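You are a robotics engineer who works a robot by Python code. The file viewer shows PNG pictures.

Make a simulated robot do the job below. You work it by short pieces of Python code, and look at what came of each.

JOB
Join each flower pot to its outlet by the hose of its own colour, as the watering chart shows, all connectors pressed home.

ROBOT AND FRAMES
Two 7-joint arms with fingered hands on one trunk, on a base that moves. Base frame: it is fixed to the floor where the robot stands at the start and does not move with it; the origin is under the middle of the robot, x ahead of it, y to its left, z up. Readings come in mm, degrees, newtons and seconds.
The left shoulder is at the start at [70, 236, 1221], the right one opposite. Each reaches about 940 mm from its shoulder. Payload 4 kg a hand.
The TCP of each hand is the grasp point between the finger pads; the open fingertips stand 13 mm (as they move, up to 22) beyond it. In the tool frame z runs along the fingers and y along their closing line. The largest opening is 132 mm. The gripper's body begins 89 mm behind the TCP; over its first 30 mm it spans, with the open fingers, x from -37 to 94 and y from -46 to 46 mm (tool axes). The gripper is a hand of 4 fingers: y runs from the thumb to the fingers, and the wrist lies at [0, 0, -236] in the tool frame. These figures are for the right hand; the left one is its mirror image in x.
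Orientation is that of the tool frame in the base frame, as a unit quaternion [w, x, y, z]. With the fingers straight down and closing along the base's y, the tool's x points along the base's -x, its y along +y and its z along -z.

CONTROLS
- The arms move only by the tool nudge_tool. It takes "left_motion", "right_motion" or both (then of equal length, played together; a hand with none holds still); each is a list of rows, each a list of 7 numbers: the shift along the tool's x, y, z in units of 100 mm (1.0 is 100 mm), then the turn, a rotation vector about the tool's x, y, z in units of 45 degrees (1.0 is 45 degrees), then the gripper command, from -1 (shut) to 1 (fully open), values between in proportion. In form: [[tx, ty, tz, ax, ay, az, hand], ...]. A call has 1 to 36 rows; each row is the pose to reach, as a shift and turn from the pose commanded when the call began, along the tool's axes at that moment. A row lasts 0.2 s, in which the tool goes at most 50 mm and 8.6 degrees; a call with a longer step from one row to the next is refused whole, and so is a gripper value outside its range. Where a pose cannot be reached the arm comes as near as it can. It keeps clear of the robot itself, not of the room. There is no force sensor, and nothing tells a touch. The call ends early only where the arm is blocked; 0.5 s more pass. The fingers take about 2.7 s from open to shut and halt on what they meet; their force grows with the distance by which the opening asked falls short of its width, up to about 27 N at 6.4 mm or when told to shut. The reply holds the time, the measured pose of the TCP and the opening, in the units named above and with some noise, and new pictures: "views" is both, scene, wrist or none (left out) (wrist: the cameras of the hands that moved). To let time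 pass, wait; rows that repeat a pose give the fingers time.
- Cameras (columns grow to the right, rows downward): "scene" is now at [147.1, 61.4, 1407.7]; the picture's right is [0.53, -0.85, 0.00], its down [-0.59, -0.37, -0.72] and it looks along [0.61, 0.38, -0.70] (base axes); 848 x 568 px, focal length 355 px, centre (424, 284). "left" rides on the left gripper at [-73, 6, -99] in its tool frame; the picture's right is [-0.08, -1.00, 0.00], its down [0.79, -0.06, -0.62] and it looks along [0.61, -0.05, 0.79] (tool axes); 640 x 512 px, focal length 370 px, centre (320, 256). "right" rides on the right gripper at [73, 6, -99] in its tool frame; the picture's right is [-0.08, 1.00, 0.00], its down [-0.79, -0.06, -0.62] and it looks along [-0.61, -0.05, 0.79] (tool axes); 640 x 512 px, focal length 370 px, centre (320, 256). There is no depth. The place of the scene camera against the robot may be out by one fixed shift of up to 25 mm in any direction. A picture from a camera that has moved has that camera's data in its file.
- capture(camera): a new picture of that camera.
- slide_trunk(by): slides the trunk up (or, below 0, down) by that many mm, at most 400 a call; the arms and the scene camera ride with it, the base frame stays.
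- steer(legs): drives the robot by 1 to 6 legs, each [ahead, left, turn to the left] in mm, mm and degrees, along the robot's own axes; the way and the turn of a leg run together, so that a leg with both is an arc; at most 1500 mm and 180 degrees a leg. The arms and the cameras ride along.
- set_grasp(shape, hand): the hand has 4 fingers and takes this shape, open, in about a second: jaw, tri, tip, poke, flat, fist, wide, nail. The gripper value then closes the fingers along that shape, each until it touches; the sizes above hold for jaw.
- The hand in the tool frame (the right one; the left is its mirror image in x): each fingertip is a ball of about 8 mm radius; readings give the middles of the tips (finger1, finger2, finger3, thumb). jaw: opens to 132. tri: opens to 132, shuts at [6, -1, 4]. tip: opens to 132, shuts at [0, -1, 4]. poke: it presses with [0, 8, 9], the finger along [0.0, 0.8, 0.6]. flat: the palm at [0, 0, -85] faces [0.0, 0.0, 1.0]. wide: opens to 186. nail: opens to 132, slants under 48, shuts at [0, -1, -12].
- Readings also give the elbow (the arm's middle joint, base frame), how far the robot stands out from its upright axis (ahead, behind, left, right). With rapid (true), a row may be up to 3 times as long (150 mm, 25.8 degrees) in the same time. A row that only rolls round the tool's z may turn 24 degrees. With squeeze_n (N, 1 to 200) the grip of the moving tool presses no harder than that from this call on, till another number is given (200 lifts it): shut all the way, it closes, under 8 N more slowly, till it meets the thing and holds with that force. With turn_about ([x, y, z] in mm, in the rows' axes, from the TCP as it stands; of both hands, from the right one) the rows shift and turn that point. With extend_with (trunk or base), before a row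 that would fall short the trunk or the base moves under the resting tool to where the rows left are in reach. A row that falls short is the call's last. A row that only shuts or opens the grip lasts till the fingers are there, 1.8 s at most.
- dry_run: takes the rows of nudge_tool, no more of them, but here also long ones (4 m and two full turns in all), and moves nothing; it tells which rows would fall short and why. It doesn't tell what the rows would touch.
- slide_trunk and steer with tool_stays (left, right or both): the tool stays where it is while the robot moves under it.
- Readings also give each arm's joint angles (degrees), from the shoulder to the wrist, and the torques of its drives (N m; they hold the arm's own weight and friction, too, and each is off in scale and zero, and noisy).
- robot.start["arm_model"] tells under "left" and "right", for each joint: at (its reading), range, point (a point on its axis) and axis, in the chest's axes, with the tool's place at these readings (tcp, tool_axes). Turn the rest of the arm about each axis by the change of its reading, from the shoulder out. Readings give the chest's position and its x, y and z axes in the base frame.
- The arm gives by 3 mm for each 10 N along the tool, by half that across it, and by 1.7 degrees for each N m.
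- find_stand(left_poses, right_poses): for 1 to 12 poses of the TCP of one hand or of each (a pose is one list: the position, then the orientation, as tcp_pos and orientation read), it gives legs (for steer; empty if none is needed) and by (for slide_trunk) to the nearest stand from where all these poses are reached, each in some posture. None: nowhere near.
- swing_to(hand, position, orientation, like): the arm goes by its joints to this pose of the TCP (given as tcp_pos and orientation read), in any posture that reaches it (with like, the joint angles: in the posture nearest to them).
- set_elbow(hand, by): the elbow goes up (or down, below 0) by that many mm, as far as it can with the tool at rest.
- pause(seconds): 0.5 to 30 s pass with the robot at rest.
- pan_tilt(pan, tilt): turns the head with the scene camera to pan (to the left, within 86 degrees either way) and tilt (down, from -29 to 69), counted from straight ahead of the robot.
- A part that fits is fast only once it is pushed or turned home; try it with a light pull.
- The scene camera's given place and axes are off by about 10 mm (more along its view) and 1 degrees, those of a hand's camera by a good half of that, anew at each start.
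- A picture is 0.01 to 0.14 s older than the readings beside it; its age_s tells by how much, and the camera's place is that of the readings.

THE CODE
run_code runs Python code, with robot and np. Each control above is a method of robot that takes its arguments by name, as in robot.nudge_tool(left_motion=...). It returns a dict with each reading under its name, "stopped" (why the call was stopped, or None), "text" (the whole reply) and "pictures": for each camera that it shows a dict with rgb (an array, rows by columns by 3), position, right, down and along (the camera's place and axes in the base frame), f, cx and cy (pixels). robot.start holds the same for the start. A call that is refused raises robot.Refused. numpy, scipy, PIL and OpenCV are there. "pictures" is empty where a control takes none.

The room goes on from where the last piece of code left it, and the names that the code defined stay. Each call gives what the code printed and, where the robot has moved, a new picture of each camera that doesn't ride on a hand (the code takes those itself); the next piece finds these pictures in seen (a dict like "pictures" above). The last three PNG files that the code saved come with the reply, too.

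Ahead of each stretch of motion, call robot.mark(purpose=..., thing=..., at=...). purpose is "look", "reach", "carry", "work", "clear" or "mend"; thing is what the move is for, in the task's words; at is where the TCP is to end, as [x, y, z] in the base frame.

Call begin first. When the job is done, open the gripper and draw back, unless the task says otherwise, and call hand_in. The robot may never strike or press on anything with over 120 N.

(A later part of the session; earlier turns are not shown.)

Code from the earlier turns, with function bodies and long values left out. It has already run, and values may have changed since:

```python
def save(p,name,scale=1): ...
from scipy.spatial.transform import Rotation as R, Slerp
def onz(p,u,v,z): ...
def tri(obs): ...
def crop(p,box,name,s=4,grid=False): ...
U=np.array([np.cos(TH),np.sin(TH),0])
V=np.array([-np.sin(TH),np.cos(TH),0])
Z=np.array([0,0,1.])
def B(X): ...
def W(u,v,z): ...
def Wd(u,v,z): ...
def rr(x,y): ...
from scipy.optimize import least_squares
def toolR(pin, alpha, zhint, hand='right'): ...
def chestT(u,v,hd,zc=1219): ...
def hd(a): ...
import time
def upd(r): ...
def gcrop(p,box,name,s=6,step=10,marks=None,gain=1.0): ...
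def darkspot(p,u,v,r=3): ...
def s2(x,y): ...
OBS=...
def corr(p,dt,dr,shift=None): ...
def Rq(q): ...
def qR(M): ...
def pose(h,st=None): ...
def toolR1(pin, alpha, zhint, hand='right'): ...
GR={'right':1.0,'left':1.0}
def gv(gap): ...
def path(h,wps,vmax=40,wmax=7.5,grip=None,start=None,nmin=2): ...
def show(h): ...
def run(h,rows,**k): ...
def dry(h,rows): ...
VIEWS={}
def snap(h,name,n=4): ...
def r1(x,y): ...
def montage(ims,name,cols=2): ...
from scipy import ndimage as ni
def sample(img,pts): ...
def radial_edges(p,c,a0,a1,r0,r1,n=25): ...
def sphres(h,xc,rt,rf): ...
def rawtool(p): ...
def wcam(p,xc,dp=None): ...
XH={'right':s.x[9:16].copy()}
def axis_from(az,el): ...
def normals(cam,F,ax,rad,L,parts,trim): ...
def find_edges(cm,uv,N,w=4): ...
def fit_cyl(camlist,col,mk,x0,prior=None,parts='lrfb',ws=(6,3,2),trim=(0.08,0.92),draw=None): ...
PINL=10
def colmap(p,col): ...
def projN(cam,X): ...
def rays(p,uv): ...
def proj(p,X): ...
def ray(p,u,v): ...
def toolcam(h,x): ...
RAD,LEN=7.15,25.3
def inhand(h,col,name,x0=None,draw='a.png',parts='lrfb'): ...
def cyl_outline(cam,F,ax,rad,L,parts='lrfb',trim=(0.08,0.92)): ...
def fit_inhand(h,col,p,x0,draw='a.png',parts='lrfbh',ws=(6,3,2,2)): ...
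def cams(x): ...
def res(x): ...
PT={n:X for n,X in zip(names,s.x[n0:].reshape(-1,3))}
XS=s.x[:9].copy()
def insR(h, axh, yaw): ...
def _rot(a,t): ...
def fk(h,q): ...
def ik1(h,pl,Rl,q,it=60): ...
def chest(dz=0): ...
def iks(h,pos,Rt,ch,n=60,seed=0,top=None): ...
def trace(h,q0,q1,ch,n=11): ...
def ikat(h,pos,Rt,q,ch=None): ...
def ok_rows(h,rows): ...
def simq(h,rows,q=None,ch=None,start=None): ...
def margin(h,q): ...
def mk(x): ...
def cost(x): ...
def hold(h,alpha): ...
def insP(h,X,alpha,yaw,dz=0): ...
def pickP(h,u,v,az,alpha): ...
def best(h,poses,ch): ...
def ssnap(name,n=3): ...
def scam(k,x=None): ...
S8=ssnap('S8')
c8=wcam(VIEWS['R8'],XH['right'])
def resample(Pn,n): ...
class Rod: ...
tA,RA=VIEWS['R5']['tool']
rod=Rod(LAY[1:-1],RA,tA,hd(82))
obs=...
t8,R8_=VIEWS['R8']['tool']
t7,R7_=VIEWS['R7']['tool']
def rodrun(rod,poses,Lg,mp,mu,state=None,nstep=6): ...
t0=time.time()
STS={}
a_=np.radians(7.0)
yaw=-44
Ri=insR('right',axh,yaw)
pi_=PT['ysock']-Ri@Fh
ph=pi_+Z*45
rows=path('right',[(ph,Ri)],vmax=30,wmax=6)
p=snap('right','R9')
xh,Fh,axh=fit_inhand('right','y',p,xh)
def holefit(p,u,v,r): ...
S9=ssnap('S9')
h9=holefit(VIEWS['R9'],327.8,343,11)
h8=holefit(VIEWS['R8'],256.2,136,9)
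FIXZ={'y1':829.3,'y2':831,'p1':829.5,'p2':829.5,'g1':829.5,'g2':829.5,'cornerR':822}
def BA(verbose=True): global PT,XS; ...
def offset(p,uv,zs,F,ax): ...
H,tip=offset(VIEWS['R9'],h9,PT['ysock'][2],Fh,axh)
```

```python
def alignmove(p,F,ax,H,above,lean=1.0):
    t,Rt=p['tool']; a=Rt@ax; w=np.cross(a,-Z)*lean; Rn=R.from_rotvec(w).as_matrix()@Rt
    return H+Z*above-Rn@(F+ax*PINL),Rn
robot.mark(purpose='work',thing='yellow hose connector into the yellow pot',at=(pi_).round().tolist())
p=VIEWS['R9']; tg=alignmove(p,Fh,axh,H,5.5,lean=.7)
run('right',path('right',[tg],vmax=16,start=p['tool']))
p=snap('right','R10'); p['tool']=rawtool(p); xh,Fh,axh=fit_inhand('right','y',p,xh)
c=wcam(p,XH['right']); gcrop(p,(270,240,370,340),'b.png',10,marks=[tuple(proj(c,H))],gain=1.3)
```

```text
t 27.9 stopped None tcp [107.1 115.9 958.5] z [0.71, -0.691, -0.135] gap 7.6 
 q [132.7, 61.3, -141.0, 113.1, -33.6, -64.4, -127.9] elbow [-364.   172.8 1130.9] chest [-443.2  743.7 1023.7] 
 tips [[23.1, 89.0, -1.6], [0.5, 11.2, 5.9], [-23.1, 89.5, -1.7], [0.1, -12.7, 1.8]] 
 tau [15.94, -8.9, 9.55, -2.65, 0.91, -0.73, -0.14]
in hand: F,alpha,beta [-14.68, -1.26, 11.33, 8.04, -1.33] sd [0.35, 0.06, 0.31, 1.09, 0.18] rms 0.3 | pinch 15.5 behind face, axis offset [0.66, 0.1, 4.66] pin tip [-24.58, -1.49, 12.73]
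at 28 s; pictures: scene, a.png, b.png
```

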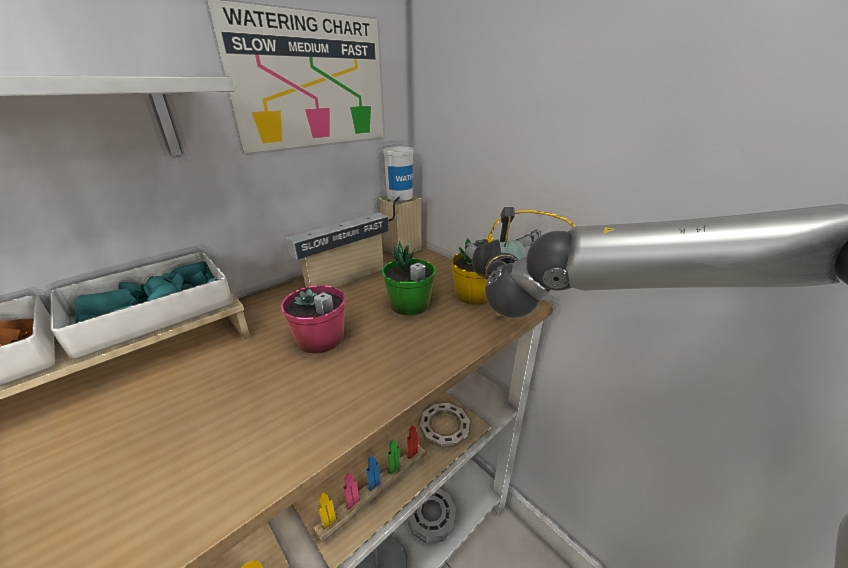

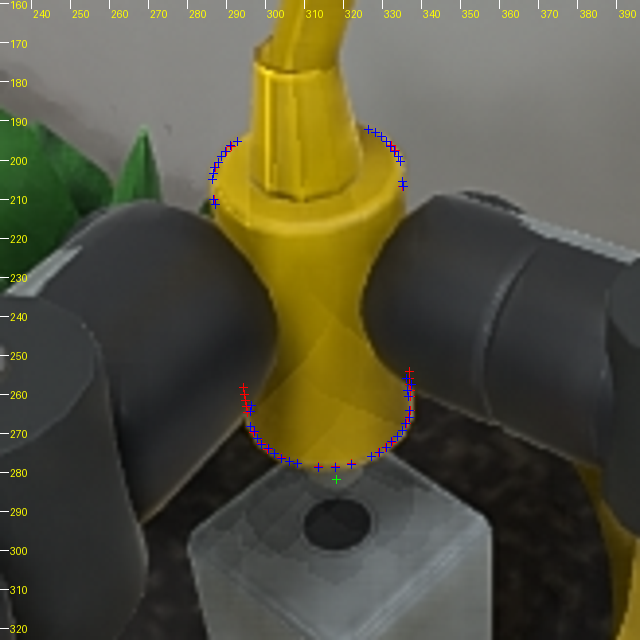

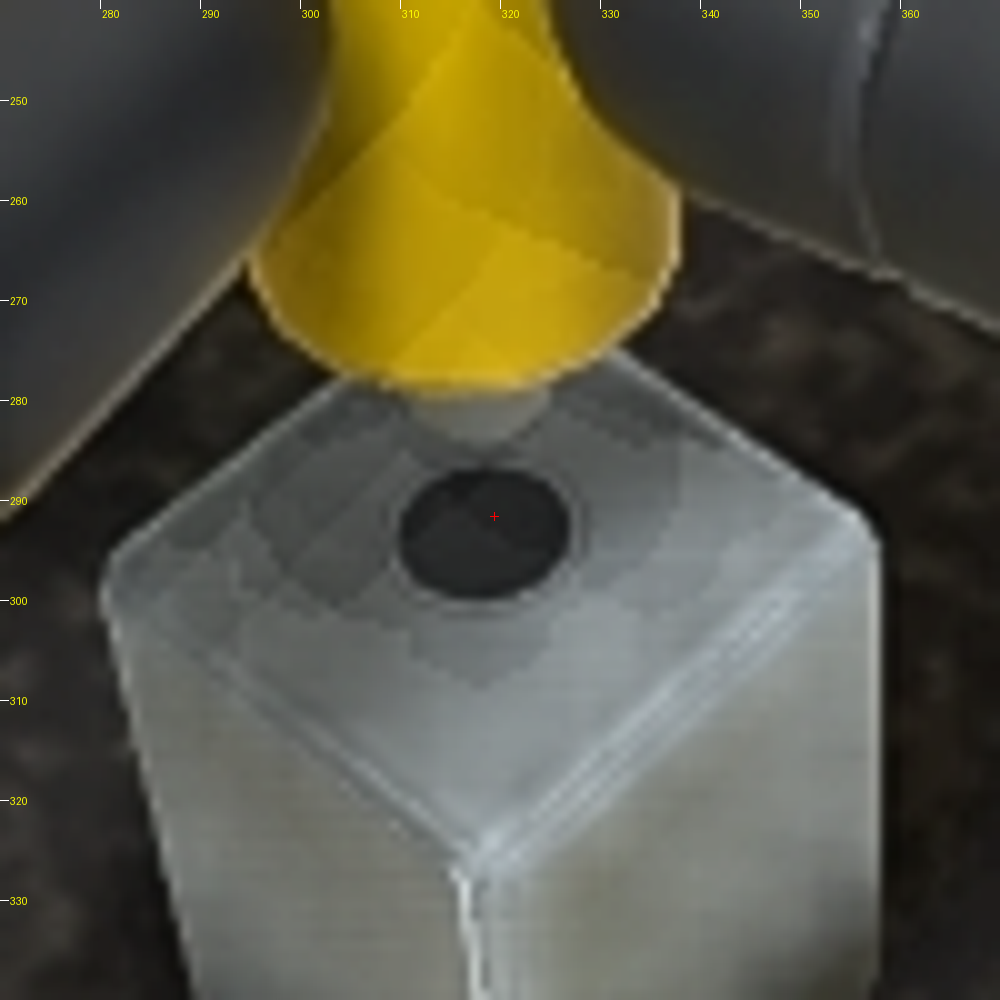

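```python
h10=holefit(p,318.5,293.3,12); H,tip=offset(p,h10,PT['ysock'][2],Fh,axh)
t,Rt=p['tool']; f=Rt[:,2]*[1,1,0]; f/=np.linalg.norm(f)
d=H-tip; lat=d*[1,1,0]-f*0.3; dn=-d[2]
def relrows(Rt,ds,g=-1.0): return [[float(v) for v in Rt.T@a/100]+[0,0,0,g] for a in ds]
rows=relrows(Rt,[lat-Z*2,lat-Z*(dn+1),lat-Z*(dn+5),lat-Z*(dn+9),lat-Z*(dn+12)])
print('target',B(t+lat-Z*(dn+12)))
run('right',rows)
p=snap('right','R11',1); p['tool']=rawtool(p)
gcrop(p,(250,170,390,330),'b.png',7,gain=1.3)
```

```text
hole [114.9 110.9 927.1] | hole-tip fwd -0.58 left 0.36 down 5.68 | pin lean fwd 0.3 left 0.6 deg
target [107.2 116.8 941.2]
t 29.4 stopped None tcp [106.1 117.9 942.1] z [0.71, -0.691, -0.136] gap 0.0 
 q [125.8, 65.0, -135.7, 113.5, -26.0, -67.0, -137.5] elbow [-374.   169.3 1105.8] chest [-442.8  743.9 1025.1] 
 tips [[22.7, 101.7, -12.4], [-0.3, 5.6, 5.7], [-23.5, 101.2, -12.0], [0.3, -8.7, 3.6]] 
 tau [15.48, -7.91, 10.03, -2.1, 1.1, -0.51, -0.16]
at 29 s; pictures: scene, b.png
```

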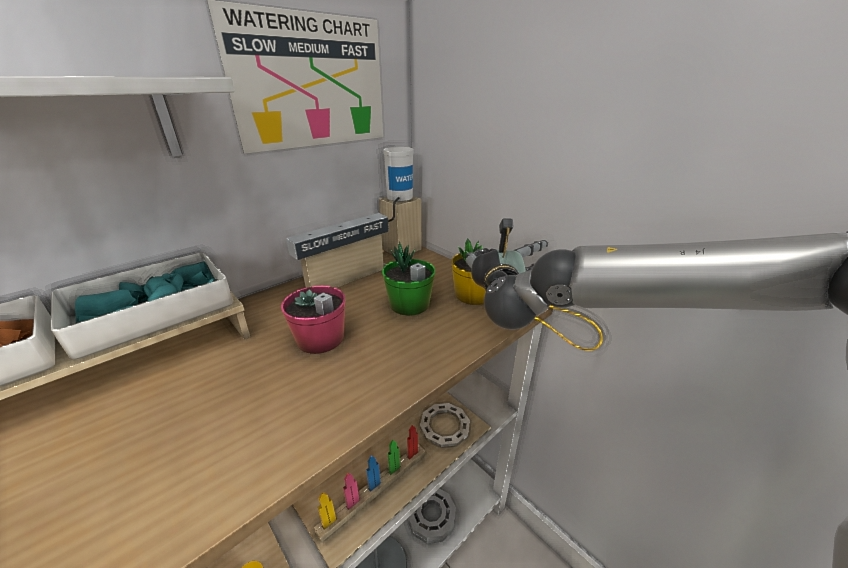

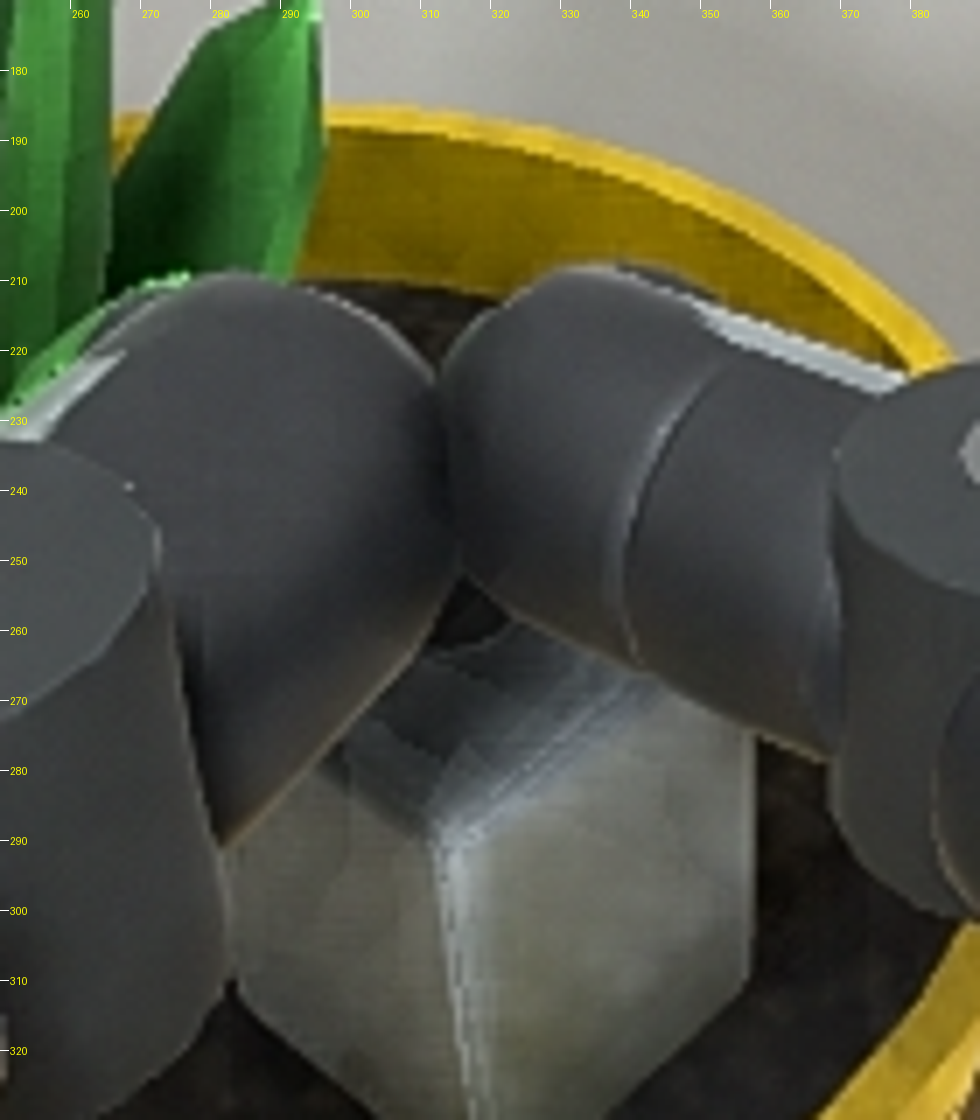

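```python
S11=ssnap('S11',1); p=snap('right','R12',1); p['tool']=rawtool(p)
save(S11,'scene.png',2); save(p,'right.png',2); gcrop(S11,(440,220,640,400),'a.png',6,gain=1.3)
```

```text
at 30 s; pictures: scene.png, right.png, a.png
```

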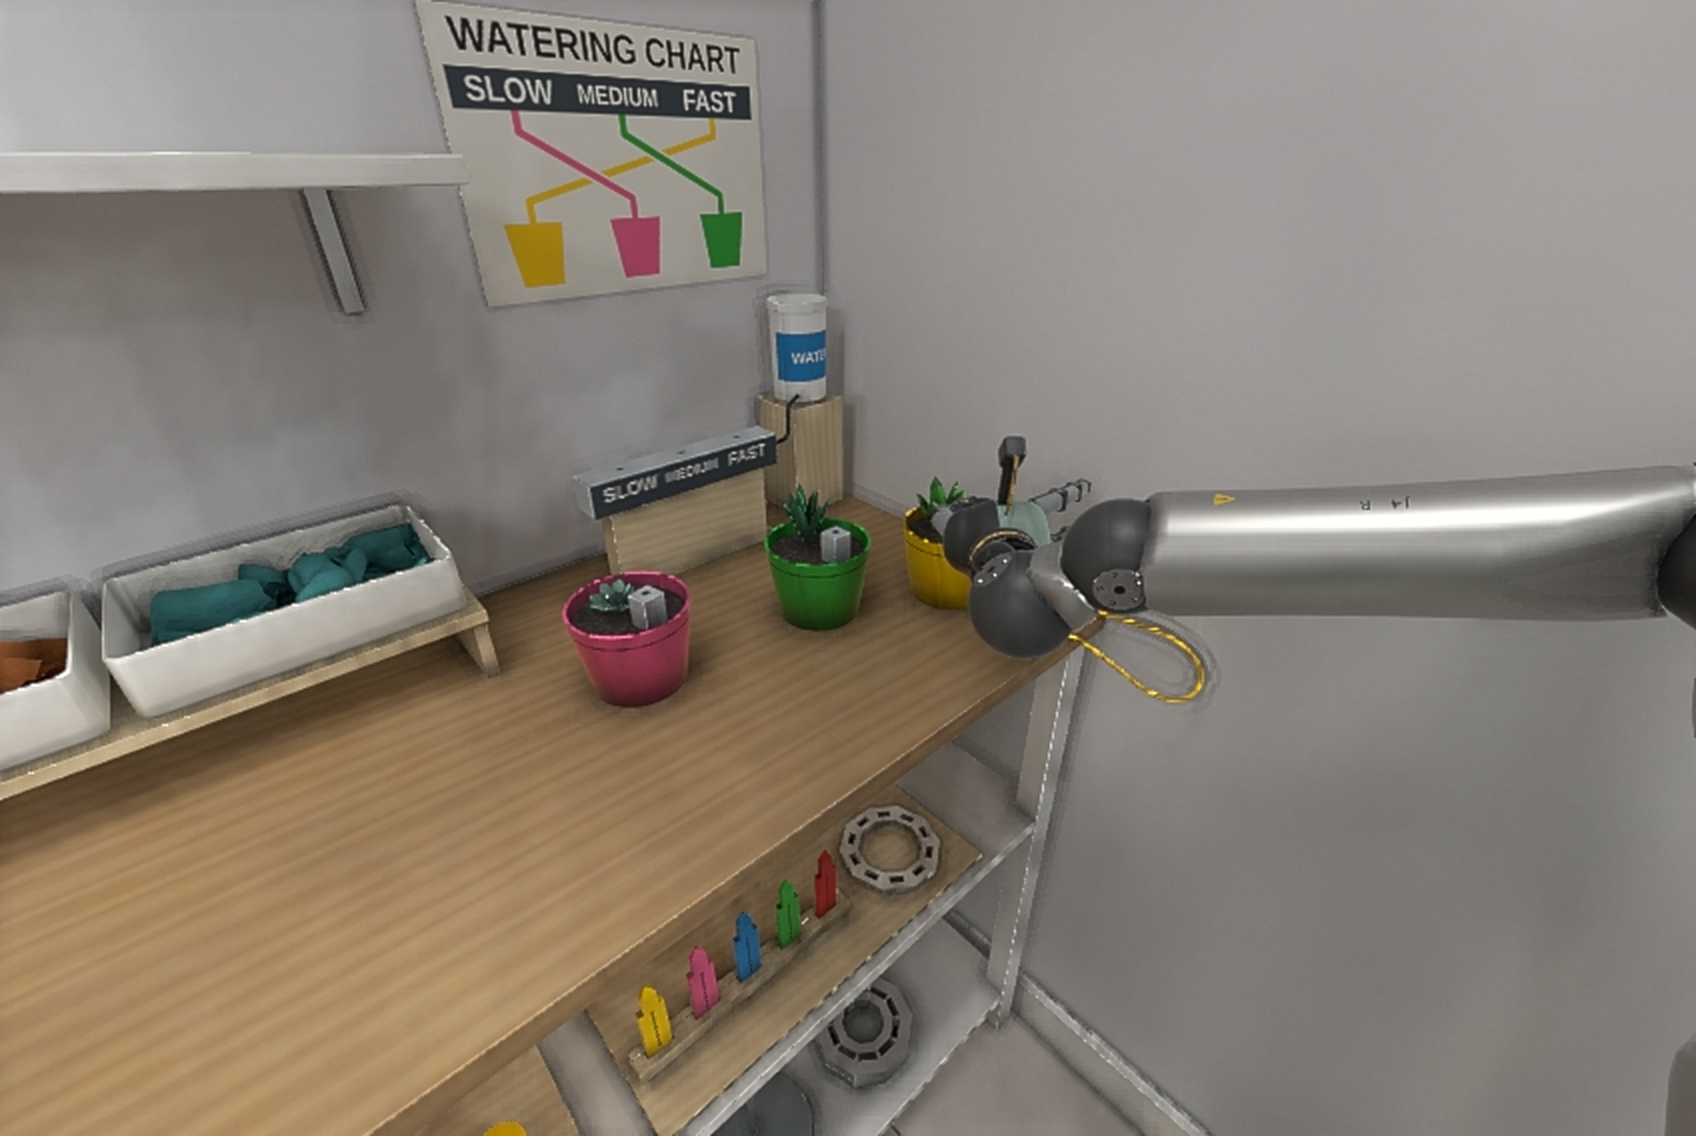

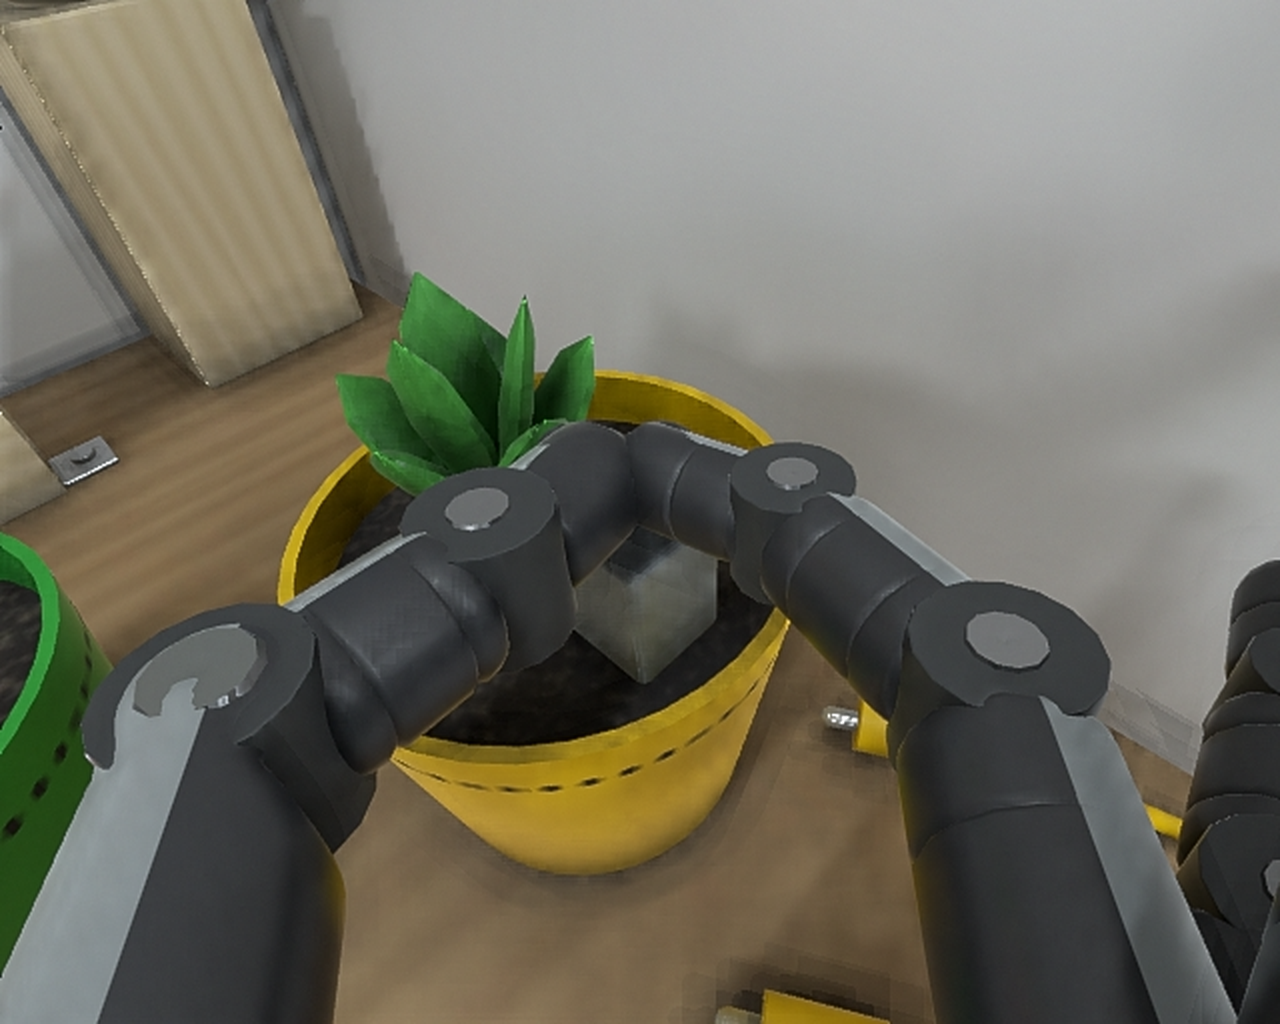

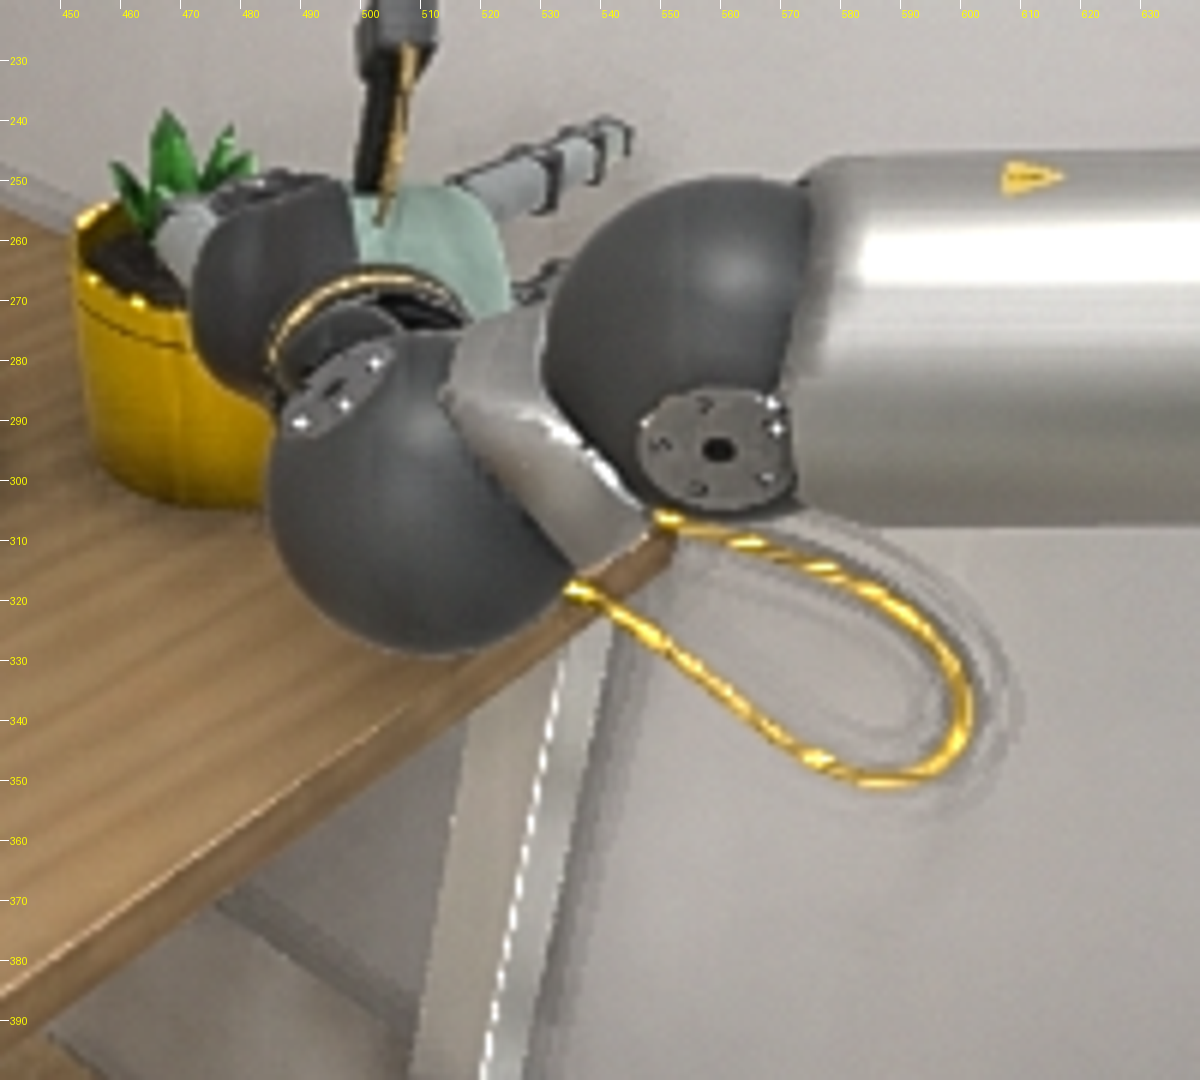

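```python
c=wcam(VIEWS['R12'],XH['right'])
for n,a in [('A tip',(822,717)),('A face',(857,722)),('B tip',(716,1020)),('B face top',(765,992)),('B back top',(890,1020)),('hoseA',(1160,820))]: print(n,B(onz(c,a[0]/2,a[1]/2,829.3)))
for a in [(535,318),(550,306)]: print(B(onz(S11,*a,825)))
print('pot rim',[B(onz(c,a/2,b/2,908)).round().tolist() for a,b in [(280,580),(600,372),(560,750),(790,610)]])
cc=wcam(VIEWS['R9'],XH['right']); rim=[(368,750),(430,850),(560,890),(700,850),(790,740),(803,680),(760,580),(690,530)]
def rimres(x):
    P=np.array([B(onz(cc,a/2,b/2,x[3])) for a,b in rim]+[B(onz(c,a/2,b/2,x[3])) for a,b in [(279,585),(320,495),(600,371),(720,400),(560,755),(700,700),(420,742)]]); return np.linalg.norm(P[:,:2]-x[:2],axis=1)-x[2]
s=least_squares(rimres,[133,120,53,908]); print(s.x,np.std(s.fun))
```

```text
A tip [ 93.7  69.2 829.3]
A face [ 86.   64.  829.3]
B tip [ 68.3 142.3 829.3]
B face top [ 64.2 131.1 829.3]
B back top [ 42.5 116.9 829.3]
hoseA [ 18.9  36.8 829.3]
[ -2.3  90.3 825. ]
[  1.2  28.1 825. ]
pot rim [[169.0, 159.0, 908.0], [173.0, 69.0, 908.0], [100.0, 143.0, 908.0], [91.0, 97.0, 908.0]]
[145.4 109.4  55.1 904.4] 0.5066974047844518
at 30 s; pictures: none, as the robot has not moved
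```

```python
PB=W(49,129,829.3); Rg=toolR1(hd(33),14,-Z)
p0,R0_=pose('right'); Rm=Slerp([0,1],R.from_matrix([R0_,Rg]))
tg=PB+Z*150-hd(33)*35
rows=path('right',[(p0+Z*40-hd(-44)*30,R0_),(tg,Rg)],grip=gv(60))
print(ok_rows('right',path('right',[(p0+Z*40-hd(-44)*30,R0_),(tg,Rg),(PB,Rg)])))
for a in simq('right',rows)[::3]: print(a[0].round(),a[1],B(a[2]).round())
# clearance of spare fingers, thumb, camera and wrist to the wall along the way
def pts_along(h,rows,P,start=None):
    p0,R0=start or pose(h); return np.array([[B(p0+R0@np.array(r[:3])*100+R0@R.from_rotvec(np.radians(np.array(r[3:6])*45)).apply(q)) for q in P] for r in rows])
Q=pts_along('right',rows,[[23,103,-12],[-23,103,-12],[0,-60,-20],[94,0,-100],[0,0,-236]]); print(Q[:,:,1].min(0),Q[:,:,2].min(0))
```

```text
(False, 'right hand would fall short: row 20 (row 20: joint 3, 5 at its end (1 is at the shoulder); short by 2.0 mm and 8.0 degrees; another posture of the arm reaches the last pose; with extend_with the robot looks for a place from which the rows are in reach)')
[ 123.   66. -129.  115.  -33.  -68. -135.] True [-374.  161. 1096.]
[ 124.   57. -117.  114.  -84.  -58.  -83.] True [-329.  184. 1134.]
[ 141.   45. -135.  109.  -83.  -31.  -61.] True [-319.  228. 1213.]
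[ 144.   42. -137.  100.  -82.  -11.  -54.] True [-322.  242. 1233.]
[ 145.   41. -138.   87.  -82.    7.  -50.] True [-321.  245. 1236.]
[ 142.   41. -139.   72.  -84.   24.  -48.] True [-311.  245. 1229.]
[ 138.   37. -147.   54.  -84.   47.  -48.] True [-286.  252. 1221.]
[55.6 59.6 57.  47.1 78.8] [ 959.9  932.4  954.2 1053.6  984.3]
at 30 s; pictures: scene
```

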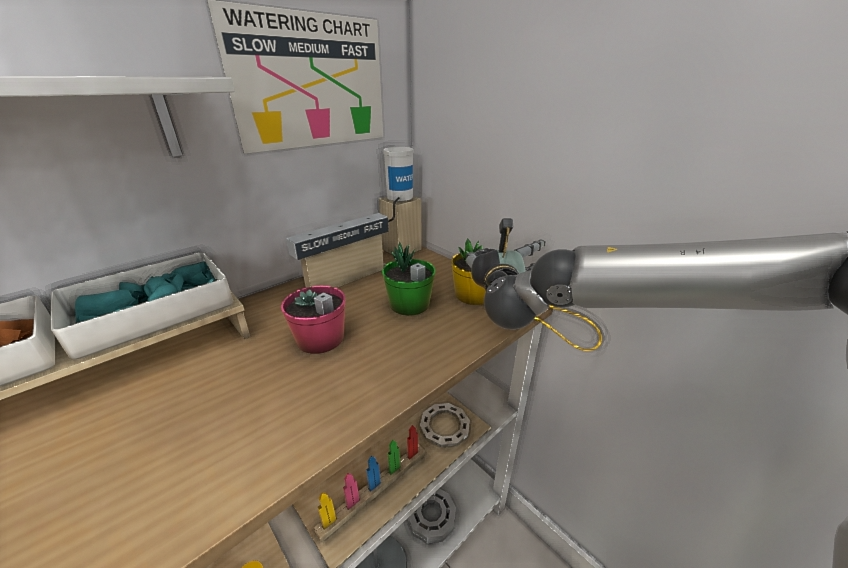

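```python
for al,up,back in [(14,80,45),(20,80,45),(14,60,40)]:
    Rg=toolR1(hd(33),al,-Z); tg=PB+Z*up-hd(33)*back+hd(123)*20; Rpre=toolR1(hd(33),al+12,-Z)
    wps=[(p0+Z*22-hd(-44)*60,R0_),(tg,Rpre)]
    rows=path('right',wps+[(PB+Z*35,Rg),(PB-Z*10,Rg)]); print(al,up,ok_rows('right',rows)); o=simq('right',rows); print([round(margin('right',a[0])) for a in o],o[-1][0].round())
    rows=path('right',wps)
    Q=pts_along('right',rows,[[23,103,-12],[-23,103,-12],[0,-40,0],[0,-60,-40],[94,0,-100],[0,0,-236],[0,0,5]]); print(Q[:,:,1].min(0),Q[:,:,2].min(0)); print('dist to pot axis',np.linalg.norm(Q[:,:,:2]-[145.4,109.4],axis=2)[:,[2,3,6]].T.round().tolist(),Q[:,[2,3,6],2].T.round().tolist())
```

```text
14 80 (True, 'every row is in reach')
[18, 24, 0, 0, 0, 1, 2, 2, 3, 4, 4, 4, 5, 5, 5, 5, 6, 6, 7, 8, 9, 10, 11, 13, 14] [ 121.   49. -132.   64.  -70.   34.  -32.]
[ 58.7  62.7  87.7  61.4  51.4  64.9 122.5] [910.  909.5 909.3 945.3 958.  978.6 904.8]
dist to pot axis [[50.0, 77.0, 97.0, 98.0, 100.0, 101.0, 102.0, 102.0, 103.0, 104.0, 104.0, 105.0, 106.0, 108.0, 109.0, 111.0, 113.0, 116.0, 119.0, 122.0, 124.0, 125.0], [94.0, 121.0, 139.0, 139.0, 137.0, 134.0, 131.0, 127.0, 122.0, 118.0, 114.0, 110.0, 107.0, 106.0, 106.0, 107.0, 110.0, 115.0, 121.0, 128.0, 134.0, 136.0], [46.0, 73.0, 95.0, 101.0, 107.0, 113.0, 118.0, 123.0, 127.0, 131.0, 134.0, 137.0, 140.0, 142.0, 143.0, 144.0, 145.0, 145.0, 145.0, 144.0, 144.0, 144.0]] [[946.0, 957.0, 965.0, 969.0, 972.0, 974.0, 976.0, 977.0, 978.0, 978.0, 977.0, 975.0, 972.0, 968.0, 963.0, 957.0, 950.0, 941.0, 932.0, 921.0, 913.0, 909.0], [951.0, 962.0, 973.0, 981.0, 988.0, 995.0, 1001.0, 1007.0, 1011.0, 1014.0, 1016.0, 1016.0, 1015.0, 1012.0, 1008.0, 1002.0, 994.0, 984.0, 973.0, 960.0, 949.0, 945.0], [946.0, 957.0, 963.0, 963.0, 962.0, 962.0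, 961.0, 960.0, 959.0, 957.0, 955.0, 953.0, 950.0, 947.0, 943.0, 938.0, 933.0, 927.0, 921.0, 913.0, 907.0, 905.0]]
20 80 (True, 'every row is in reach')
[18, 24, 2, 0, 0, 1, 2, 3, 4, 5, 5, 5, 6, 6, 6, 7, 7, 8, 8, 9, 11, 12, 13, 14, 17, 17] [ 121.   54. -130.   67.  -67.   33.  -32.]
[ 58.5  62.5  87.7  59.4  49.   53.2 122.7] [907.3 907.9 909.3 943.2 944.3 978.5 905.1]
dist to pot axis [[49.0, 76.0, 97.0, 98.0, 100.0, 101.0, 102.0, 103.0, 103.0, 104.0, 105.0, 105.0, 106.0, 107.0, 109.0, 110.0, 112.0, 114.0, 117.0, 119.0, 122.0, 124.0, 125.0], [94.0, 120.0, 139.0, 139.0, 138.0, 135.0, 132.0, 129.0, 125.0, 121.0, 117.0, 113.0, 110.0, 108.0, 108.0, 109.0, 111.0, 115.0, 119.0, 125.0, 132.0, 137.0, 139.0], [46.0, 72.0, 94.0, 101.0, 106.0, 112.0, 117.0, 122.0, 126.0, 130.0, 133.0, 136.0, 138.0, 140.0, 142.0, 143.0, 144.0, 144.0, 145.0, 144.0, 144.0, 144.0, 143.0]] [[946.0, 957.0, 965.0, 968.0, 972.0, 974.0, 976.0, 978.0, 979.0, 979.0, 979.0, 977.0, 975.0, 972.0, 968.0, 962.0, 956.0, 949.0, 941.0, 931.0, 921.0, 913.0, 909.0], [951.0, 962.0, 972.0, 980.0, 988.0, 995.0, 1001.0, 1007.0, 1011.0, 1015.0, 1017.0, 1018.0, 1018.0, 1016.0, 1012.0, 1007.0, 1000.0, 992.0, 982.0, 971.0, 958.0, 947.0, 943.0], [946.0, 956.0, 963.0, 963.0, 962.0, 962.0, 961.0, 960.0, 959.0, 958.0, 956.0, 954.0, 952.0, 949.0, 945.0, 941.0, 937.0, 932.0, 926.0, 920.0, 913.0, 907.0, 905.0]]
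14 60 (True, 'every row is in reach')
[18, 24, 0, 0, 0, 1, 2, 3, 3, 4, 4, 5, 5, 6, 6, 7, 7, 8, 9, 10, 11, 11, 11, 13, 14] [ 121.   49. -132.   64.  -70.   34.  -32.]
[ 58.7  62.7  90.4  64.1  54.1  67.6 122.9] [890.  907.2 889.3 925.3 938.  978.6 884.8]
dist to pot axis [[50.0, 77.0, 97.0, 98.0, 99.0, 100.0, 100.0, 101.0, 101.0, 101.0, 102.0, 102.0, 103.0, 104.0, 106.0, 107.0, 109.0, 112.0, 114.0, 117.0, 120.0, 121.0], [94.0, 121.0, 139.0, 138.0, 136.0, 133.0, 130.0, 126.0, 121.0, 116.0, 112.0, 108.0, 105.0, 103.0, 102.0, 104.0, 106.0, 111.0, 117.0, 123.0, 129.0, 131.0], [46.0, 73.0, 95.0, 101.0, 106.0, 112.0, 117.0, 121.0, 125.0, 129.0, 132.0, 134.0, 137.0, 138.0, 140.0, 141.0, 141.0, 141.0, 141.0, 141.0, 140.0, 140.0]] [[946.0, 957.0, 965.0, 969.0, 972.0, 974.0, 976.0, 977.0, 977.0, 977.0, 975.0, 972.0, 968.0, 963.0, 957.0, 949.0, 940.0, 930.0, 918.0, 904.0, 894.0, 889.0], [951.0, 962.0, 973.0, 981.0, 988.0, 995.0, 1001.0, 1006.0, 1010.0, 1013.0, 1014.0, 1013.0, 1011.0, 1007.0, 1001.0, 994.0, 984.0, 972.0, 959.0, 943.0, 930.0, 925.0], [946.0, 957.0, 963.0, 963.0, 962.0, 962.0, 961.0, 959.0, 958.0, 956.0, 953.0, 950.0, 946.0, 942.0, 936.0, 930.0, 923.0, 915.0, 906.0, 896.0, 888.0, 885.0]]
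at 30 s; pictures: scene
```

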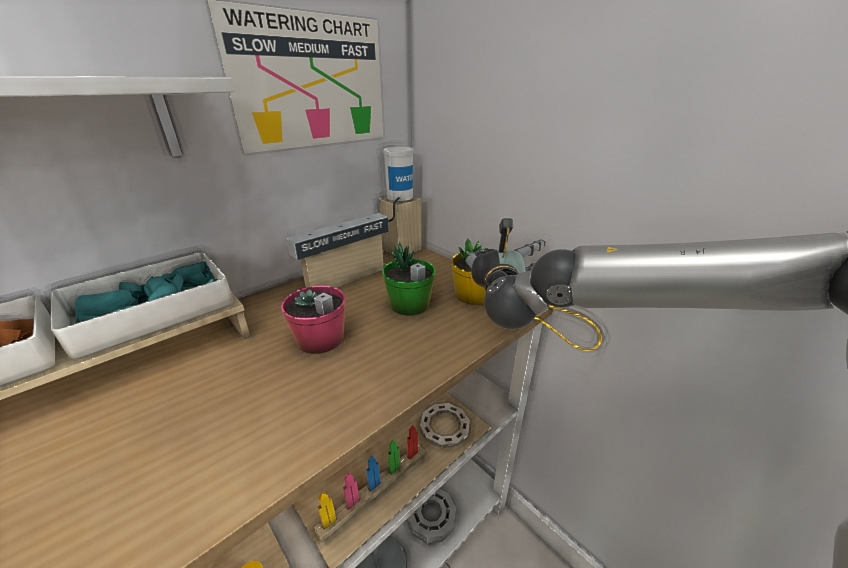

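```python
Rg=toolR1(hd(33),14,-Z); tg=W(8,142,909)
Rm=Slerp([0,1],R.from_matrix([R0_,Rg])); Rmid=R.from_rotvec(np.radians(Wd(0,-10,10))).as_matrix()@Rm(.45).as_matrix()
wps=[(p0+Z*20-hd(-44)*35,R0_),(W(42,165,958),Rmid),(tg,Rg)]
rows=path('right',wps+[(PB+Z*35,Rg),(PB-Z*10,Rg)]); ok,t_=ok_rows('right',rows); print(ok,t_); o=simq('right',rows); print([round(margin('right',a[0])) for a in o],o[-1][0].round())
rows=path('right',wps,grip=gv(100))
Q=pts_along('right',rows,[[23,103,-12],[-23,103,-12],[0,-62,0],[0,-62,-40],[94,0,-100],[0,0,-236],[0,0,5]]); print(Q[:,:,1].min(0),Q[:,:,2].min(0)); print(np.linalg.norm(Q[:,2,:2]-[145.4,109.4],axis=1).round(),Q[:,2,2].round())
```

```text
True every row is in reach
[18, 24, 8, 0, 0, 1, 4, 6, 7, 7, 7, 7, 6, 6, 6, 6, 5, 5, 5, 5, 8, 11, 13, 14] [ 121.   49. -132.   64.  -70.   34.  -32.]
[ 57.9  61.8  90.   84.7  79.1 110.9 122. ] [911.7 896.6 909.  947.8 983.3 980.7 904.1]
[ 61.  81.  86.  90.  91.  91.  90.  88.  85.  82.  79.  77.  76.  76.
  78.  81.  86.  92.  98. 103. 105.] [948. 962. 968. 973. 978. 983. 986. 989. 992. 992. 989. 985. 980. 973.
 965. 955. 945. 934. 922. 913. 909.]
at 30 s; pictures: scene
```

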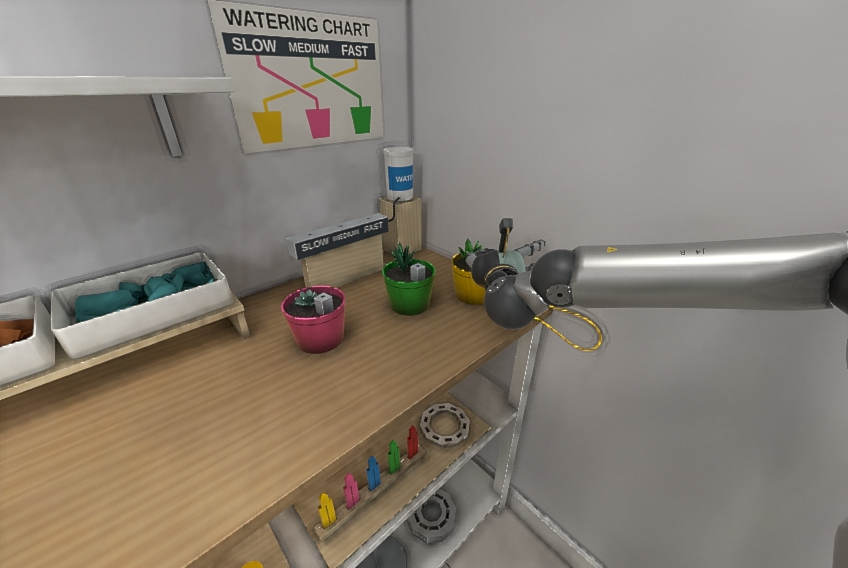

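```python
robot.mark(purpose='mend',thing='yellow hose connector',at=PB.round().tolist())
run('right',rows)
r=upd(robot.set_grasp(shape='nail',hand='right')); GR['right']=1.0; show('right')
p=snap('right','R13'); p['tool']=rawtool(p); save(p,'right.png',2)
```

```text
t 34.5 stopped None tcp [  9.3 140.7 908.4] z [0.198, 0.129, -0.972] gap 85.8 
 q [135.0, 51.1, -133.8, 69.1, -81.8, 35.1, -35.3] elbow [-326.1  207.2 1175.9] chest [-443.   743.8 1023.7] 
 tips [[22.7, 101.7, -12.4], [0.2, 51.9, 6.5], [-23.5, 101.2, -12.0], [0.1, -52.9, 4.8]] 
 tau [17.8, -9.38, 7.88, -3.94, 0.23, 0.11, -0.09]
t 35.4 stopped None tcp [  9.1 140.5 908.3] z [0.198, 0.129, -0.972] gap 130.6 
 q [135.0, 51.1, -133.8, 69.1, -81.8, 35.0, -35.3] elbow [-326.1  207.2 1175.9] chest [-442.9  743.6 1023.7] 
 tips [[22.7, 101.7, -12.4], [-0.6, 74.5, 4.6], [-23.5, 101.2, -12.0], [-0.2, -73.5, 3.9]] 
 tau [17.05, -9.72, 8.02, -4.29, 0.34, 0.19, -0.07]
at 35 s; pictures: scene, right.png
```

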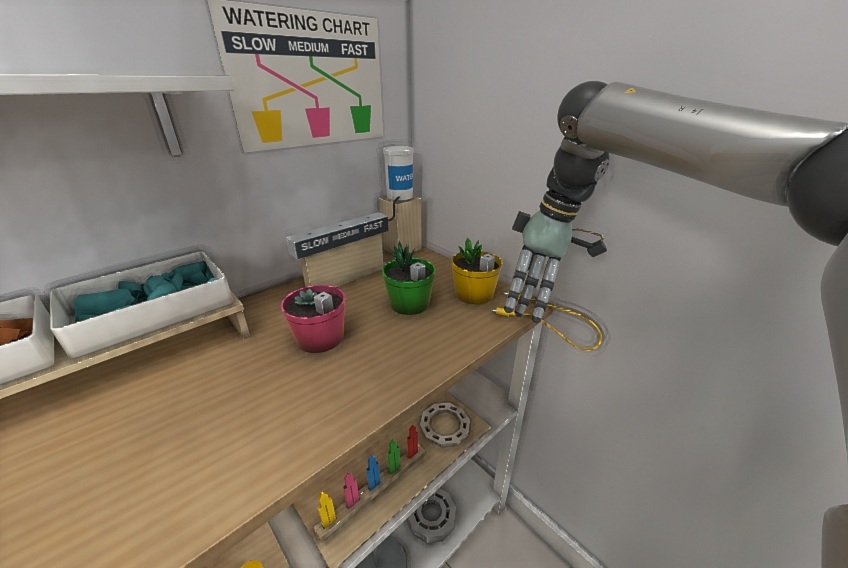

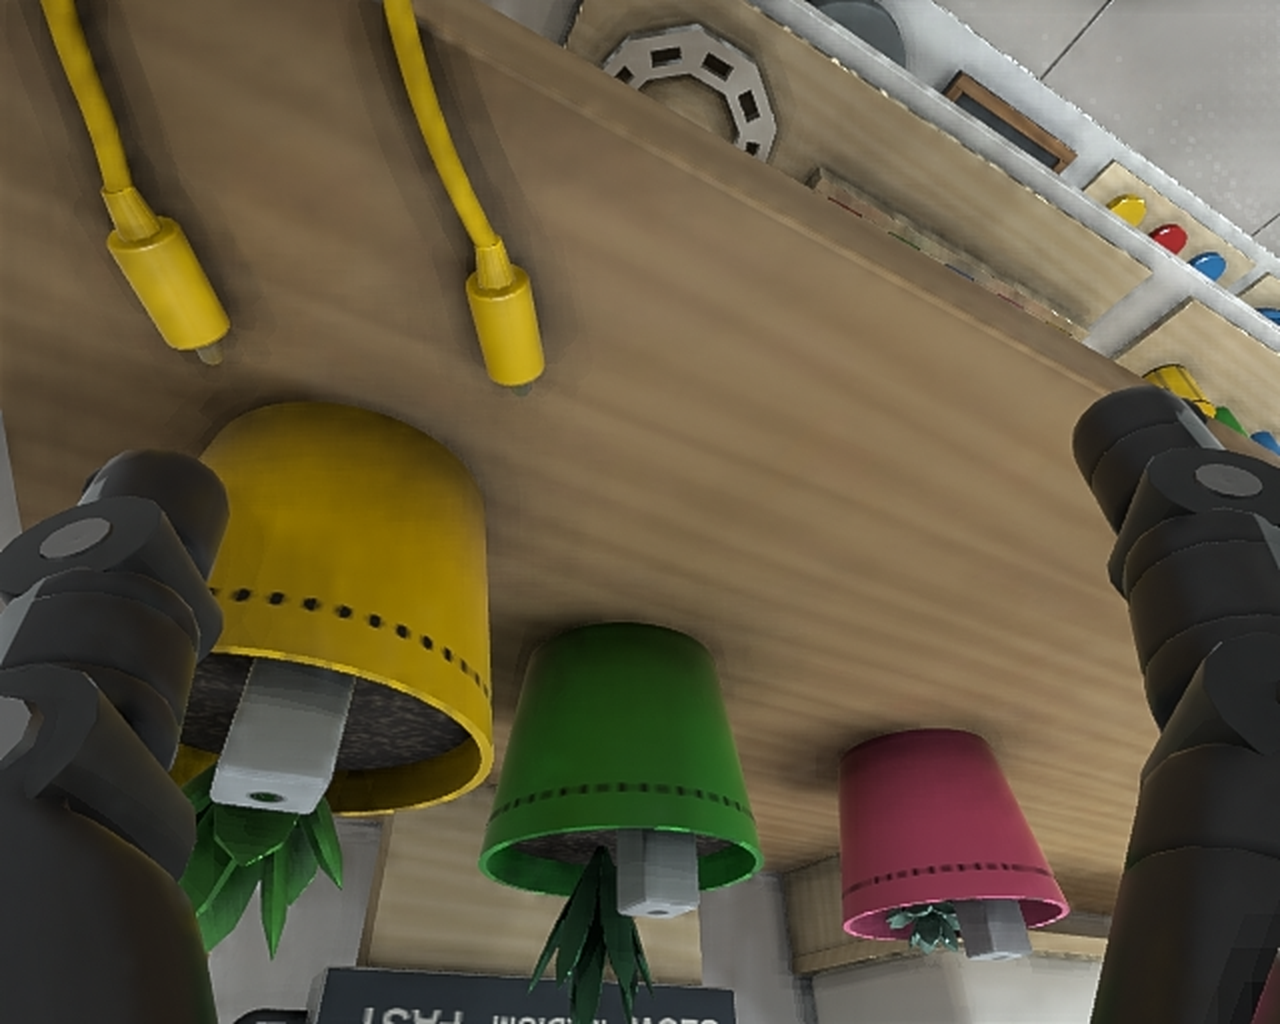

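```python
c=wcam(VIEWS['R13'],XH['right'])
OBS['ysock'].append(('R13',darkspot(c,133,398.5,9))); OBS['gsock'].append(('R13',darkspot(c,329,455.7,4)))
print(OBS['ysock'][-1],OBS['gsock'][-1],proj(c,PT['ysock']),proj(c,PT['gsock']),proj(c,PT['psock']))
DP=BA()
def tablefit(camlist,col,uvF,uvBk,draw='a.png',z0=829.3,el=0,zs=3):
    c=camlist[-1]; a=B(onz(c,*uvF,z0)); b=B(onz(c,*uvBk,z0)); az=np.degrees(np.arctan2(a[1]-b[1],a[0]-b[0]))
    x,sd,e=fit_cyl(camlist,col,lambda x:(W(*x[:3]),axis_from(x[3],x[4]),RAD,LEN),[a[0],a[1],z0,az,el],prior=lambda x:np.array([(x[2]-z0)/zs]),ws=(8,5,3,2,2),draw=draw)
    print('plug face',np.round(x,2).tolist(),'sd',np.round(sd,2).tolist(),'rms',round(e,2)); return x
xB=tablefit([c],'y',(259,183),(249,141))
xA=tablefit([c],'y',(101,166),(70,117),draw=None)
F=W(*xB[:3]); ax=axis_from(xB[3],xB[4]); PB=F-ax*15
Rg=toolR1(hd(xB[3]),14,-Z)
run('right',path('right',[(PB+Z*38-hd(xB[3])*10,Rg)],vmax=10,grip=gv(28),nmin=9))
p=snap('right','R14'); p['tool']=rawtool(p); save(p,'right.png',2); gcrop(p,(170,170,470,370),'b.png',4,gain=1.6)
```

```text
('R13', (132.925319886794, 398.73346753298523)) ('R13', (329.3512337754957, 456.2891884182)) [135.3 403.2] [330.2 458.3] [500.6 479.5]
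cost 18.0
slow [395.6 364.1 961.1] [3.4 0.9 1.4]
med [396.1 289.1 961.1] [3.6 0.9 1.4]
fast [395.7 214.9 961.1] [3.3 0.7 1.3]
psock [205.2 440.6 925.9] [1.4 0.7 0.8]
gsock [183.1 244.8 926.1] [0.7 0.5 0.6]
ysock [116.1 109.2 925.5] [0.7 0.4 0.6]
plug face [62.23, 135.6, 826.06, 31.71, 1.35] sd [0.55, 0.22, 0.54, 0.51, 1.74] rms 0.17
plug face [86.9, 62.07, 827.42, 29.44, 0.78] sd [0.48, 0.16, 0.42, 1.24, 1.77] rms 0.21
t 37.6 stopped None tcp [ 40.5 123.6 863.3] z [0.208, 0.126, -0.97] gap 32.4 
 q [126.3, 48.2, -133.2, 61.7, -75.7, 35.8, -34.5] elbow [-293.9  209.4 1152.9] chest [-442.7  743.6 1023.7] 
 tips [[22.7, 101.7, -12.4], [-0.1, 21.9, -10.8], [-23.5, 101.2, -12.0], [1.1, -27.6, -13.1]] 
 tau [19.3, -7.48, 7.62, -4.14, 0.38, 0.12, -0.01]
at 38 s; pictures: scene, a.png, right.png, b.png
```

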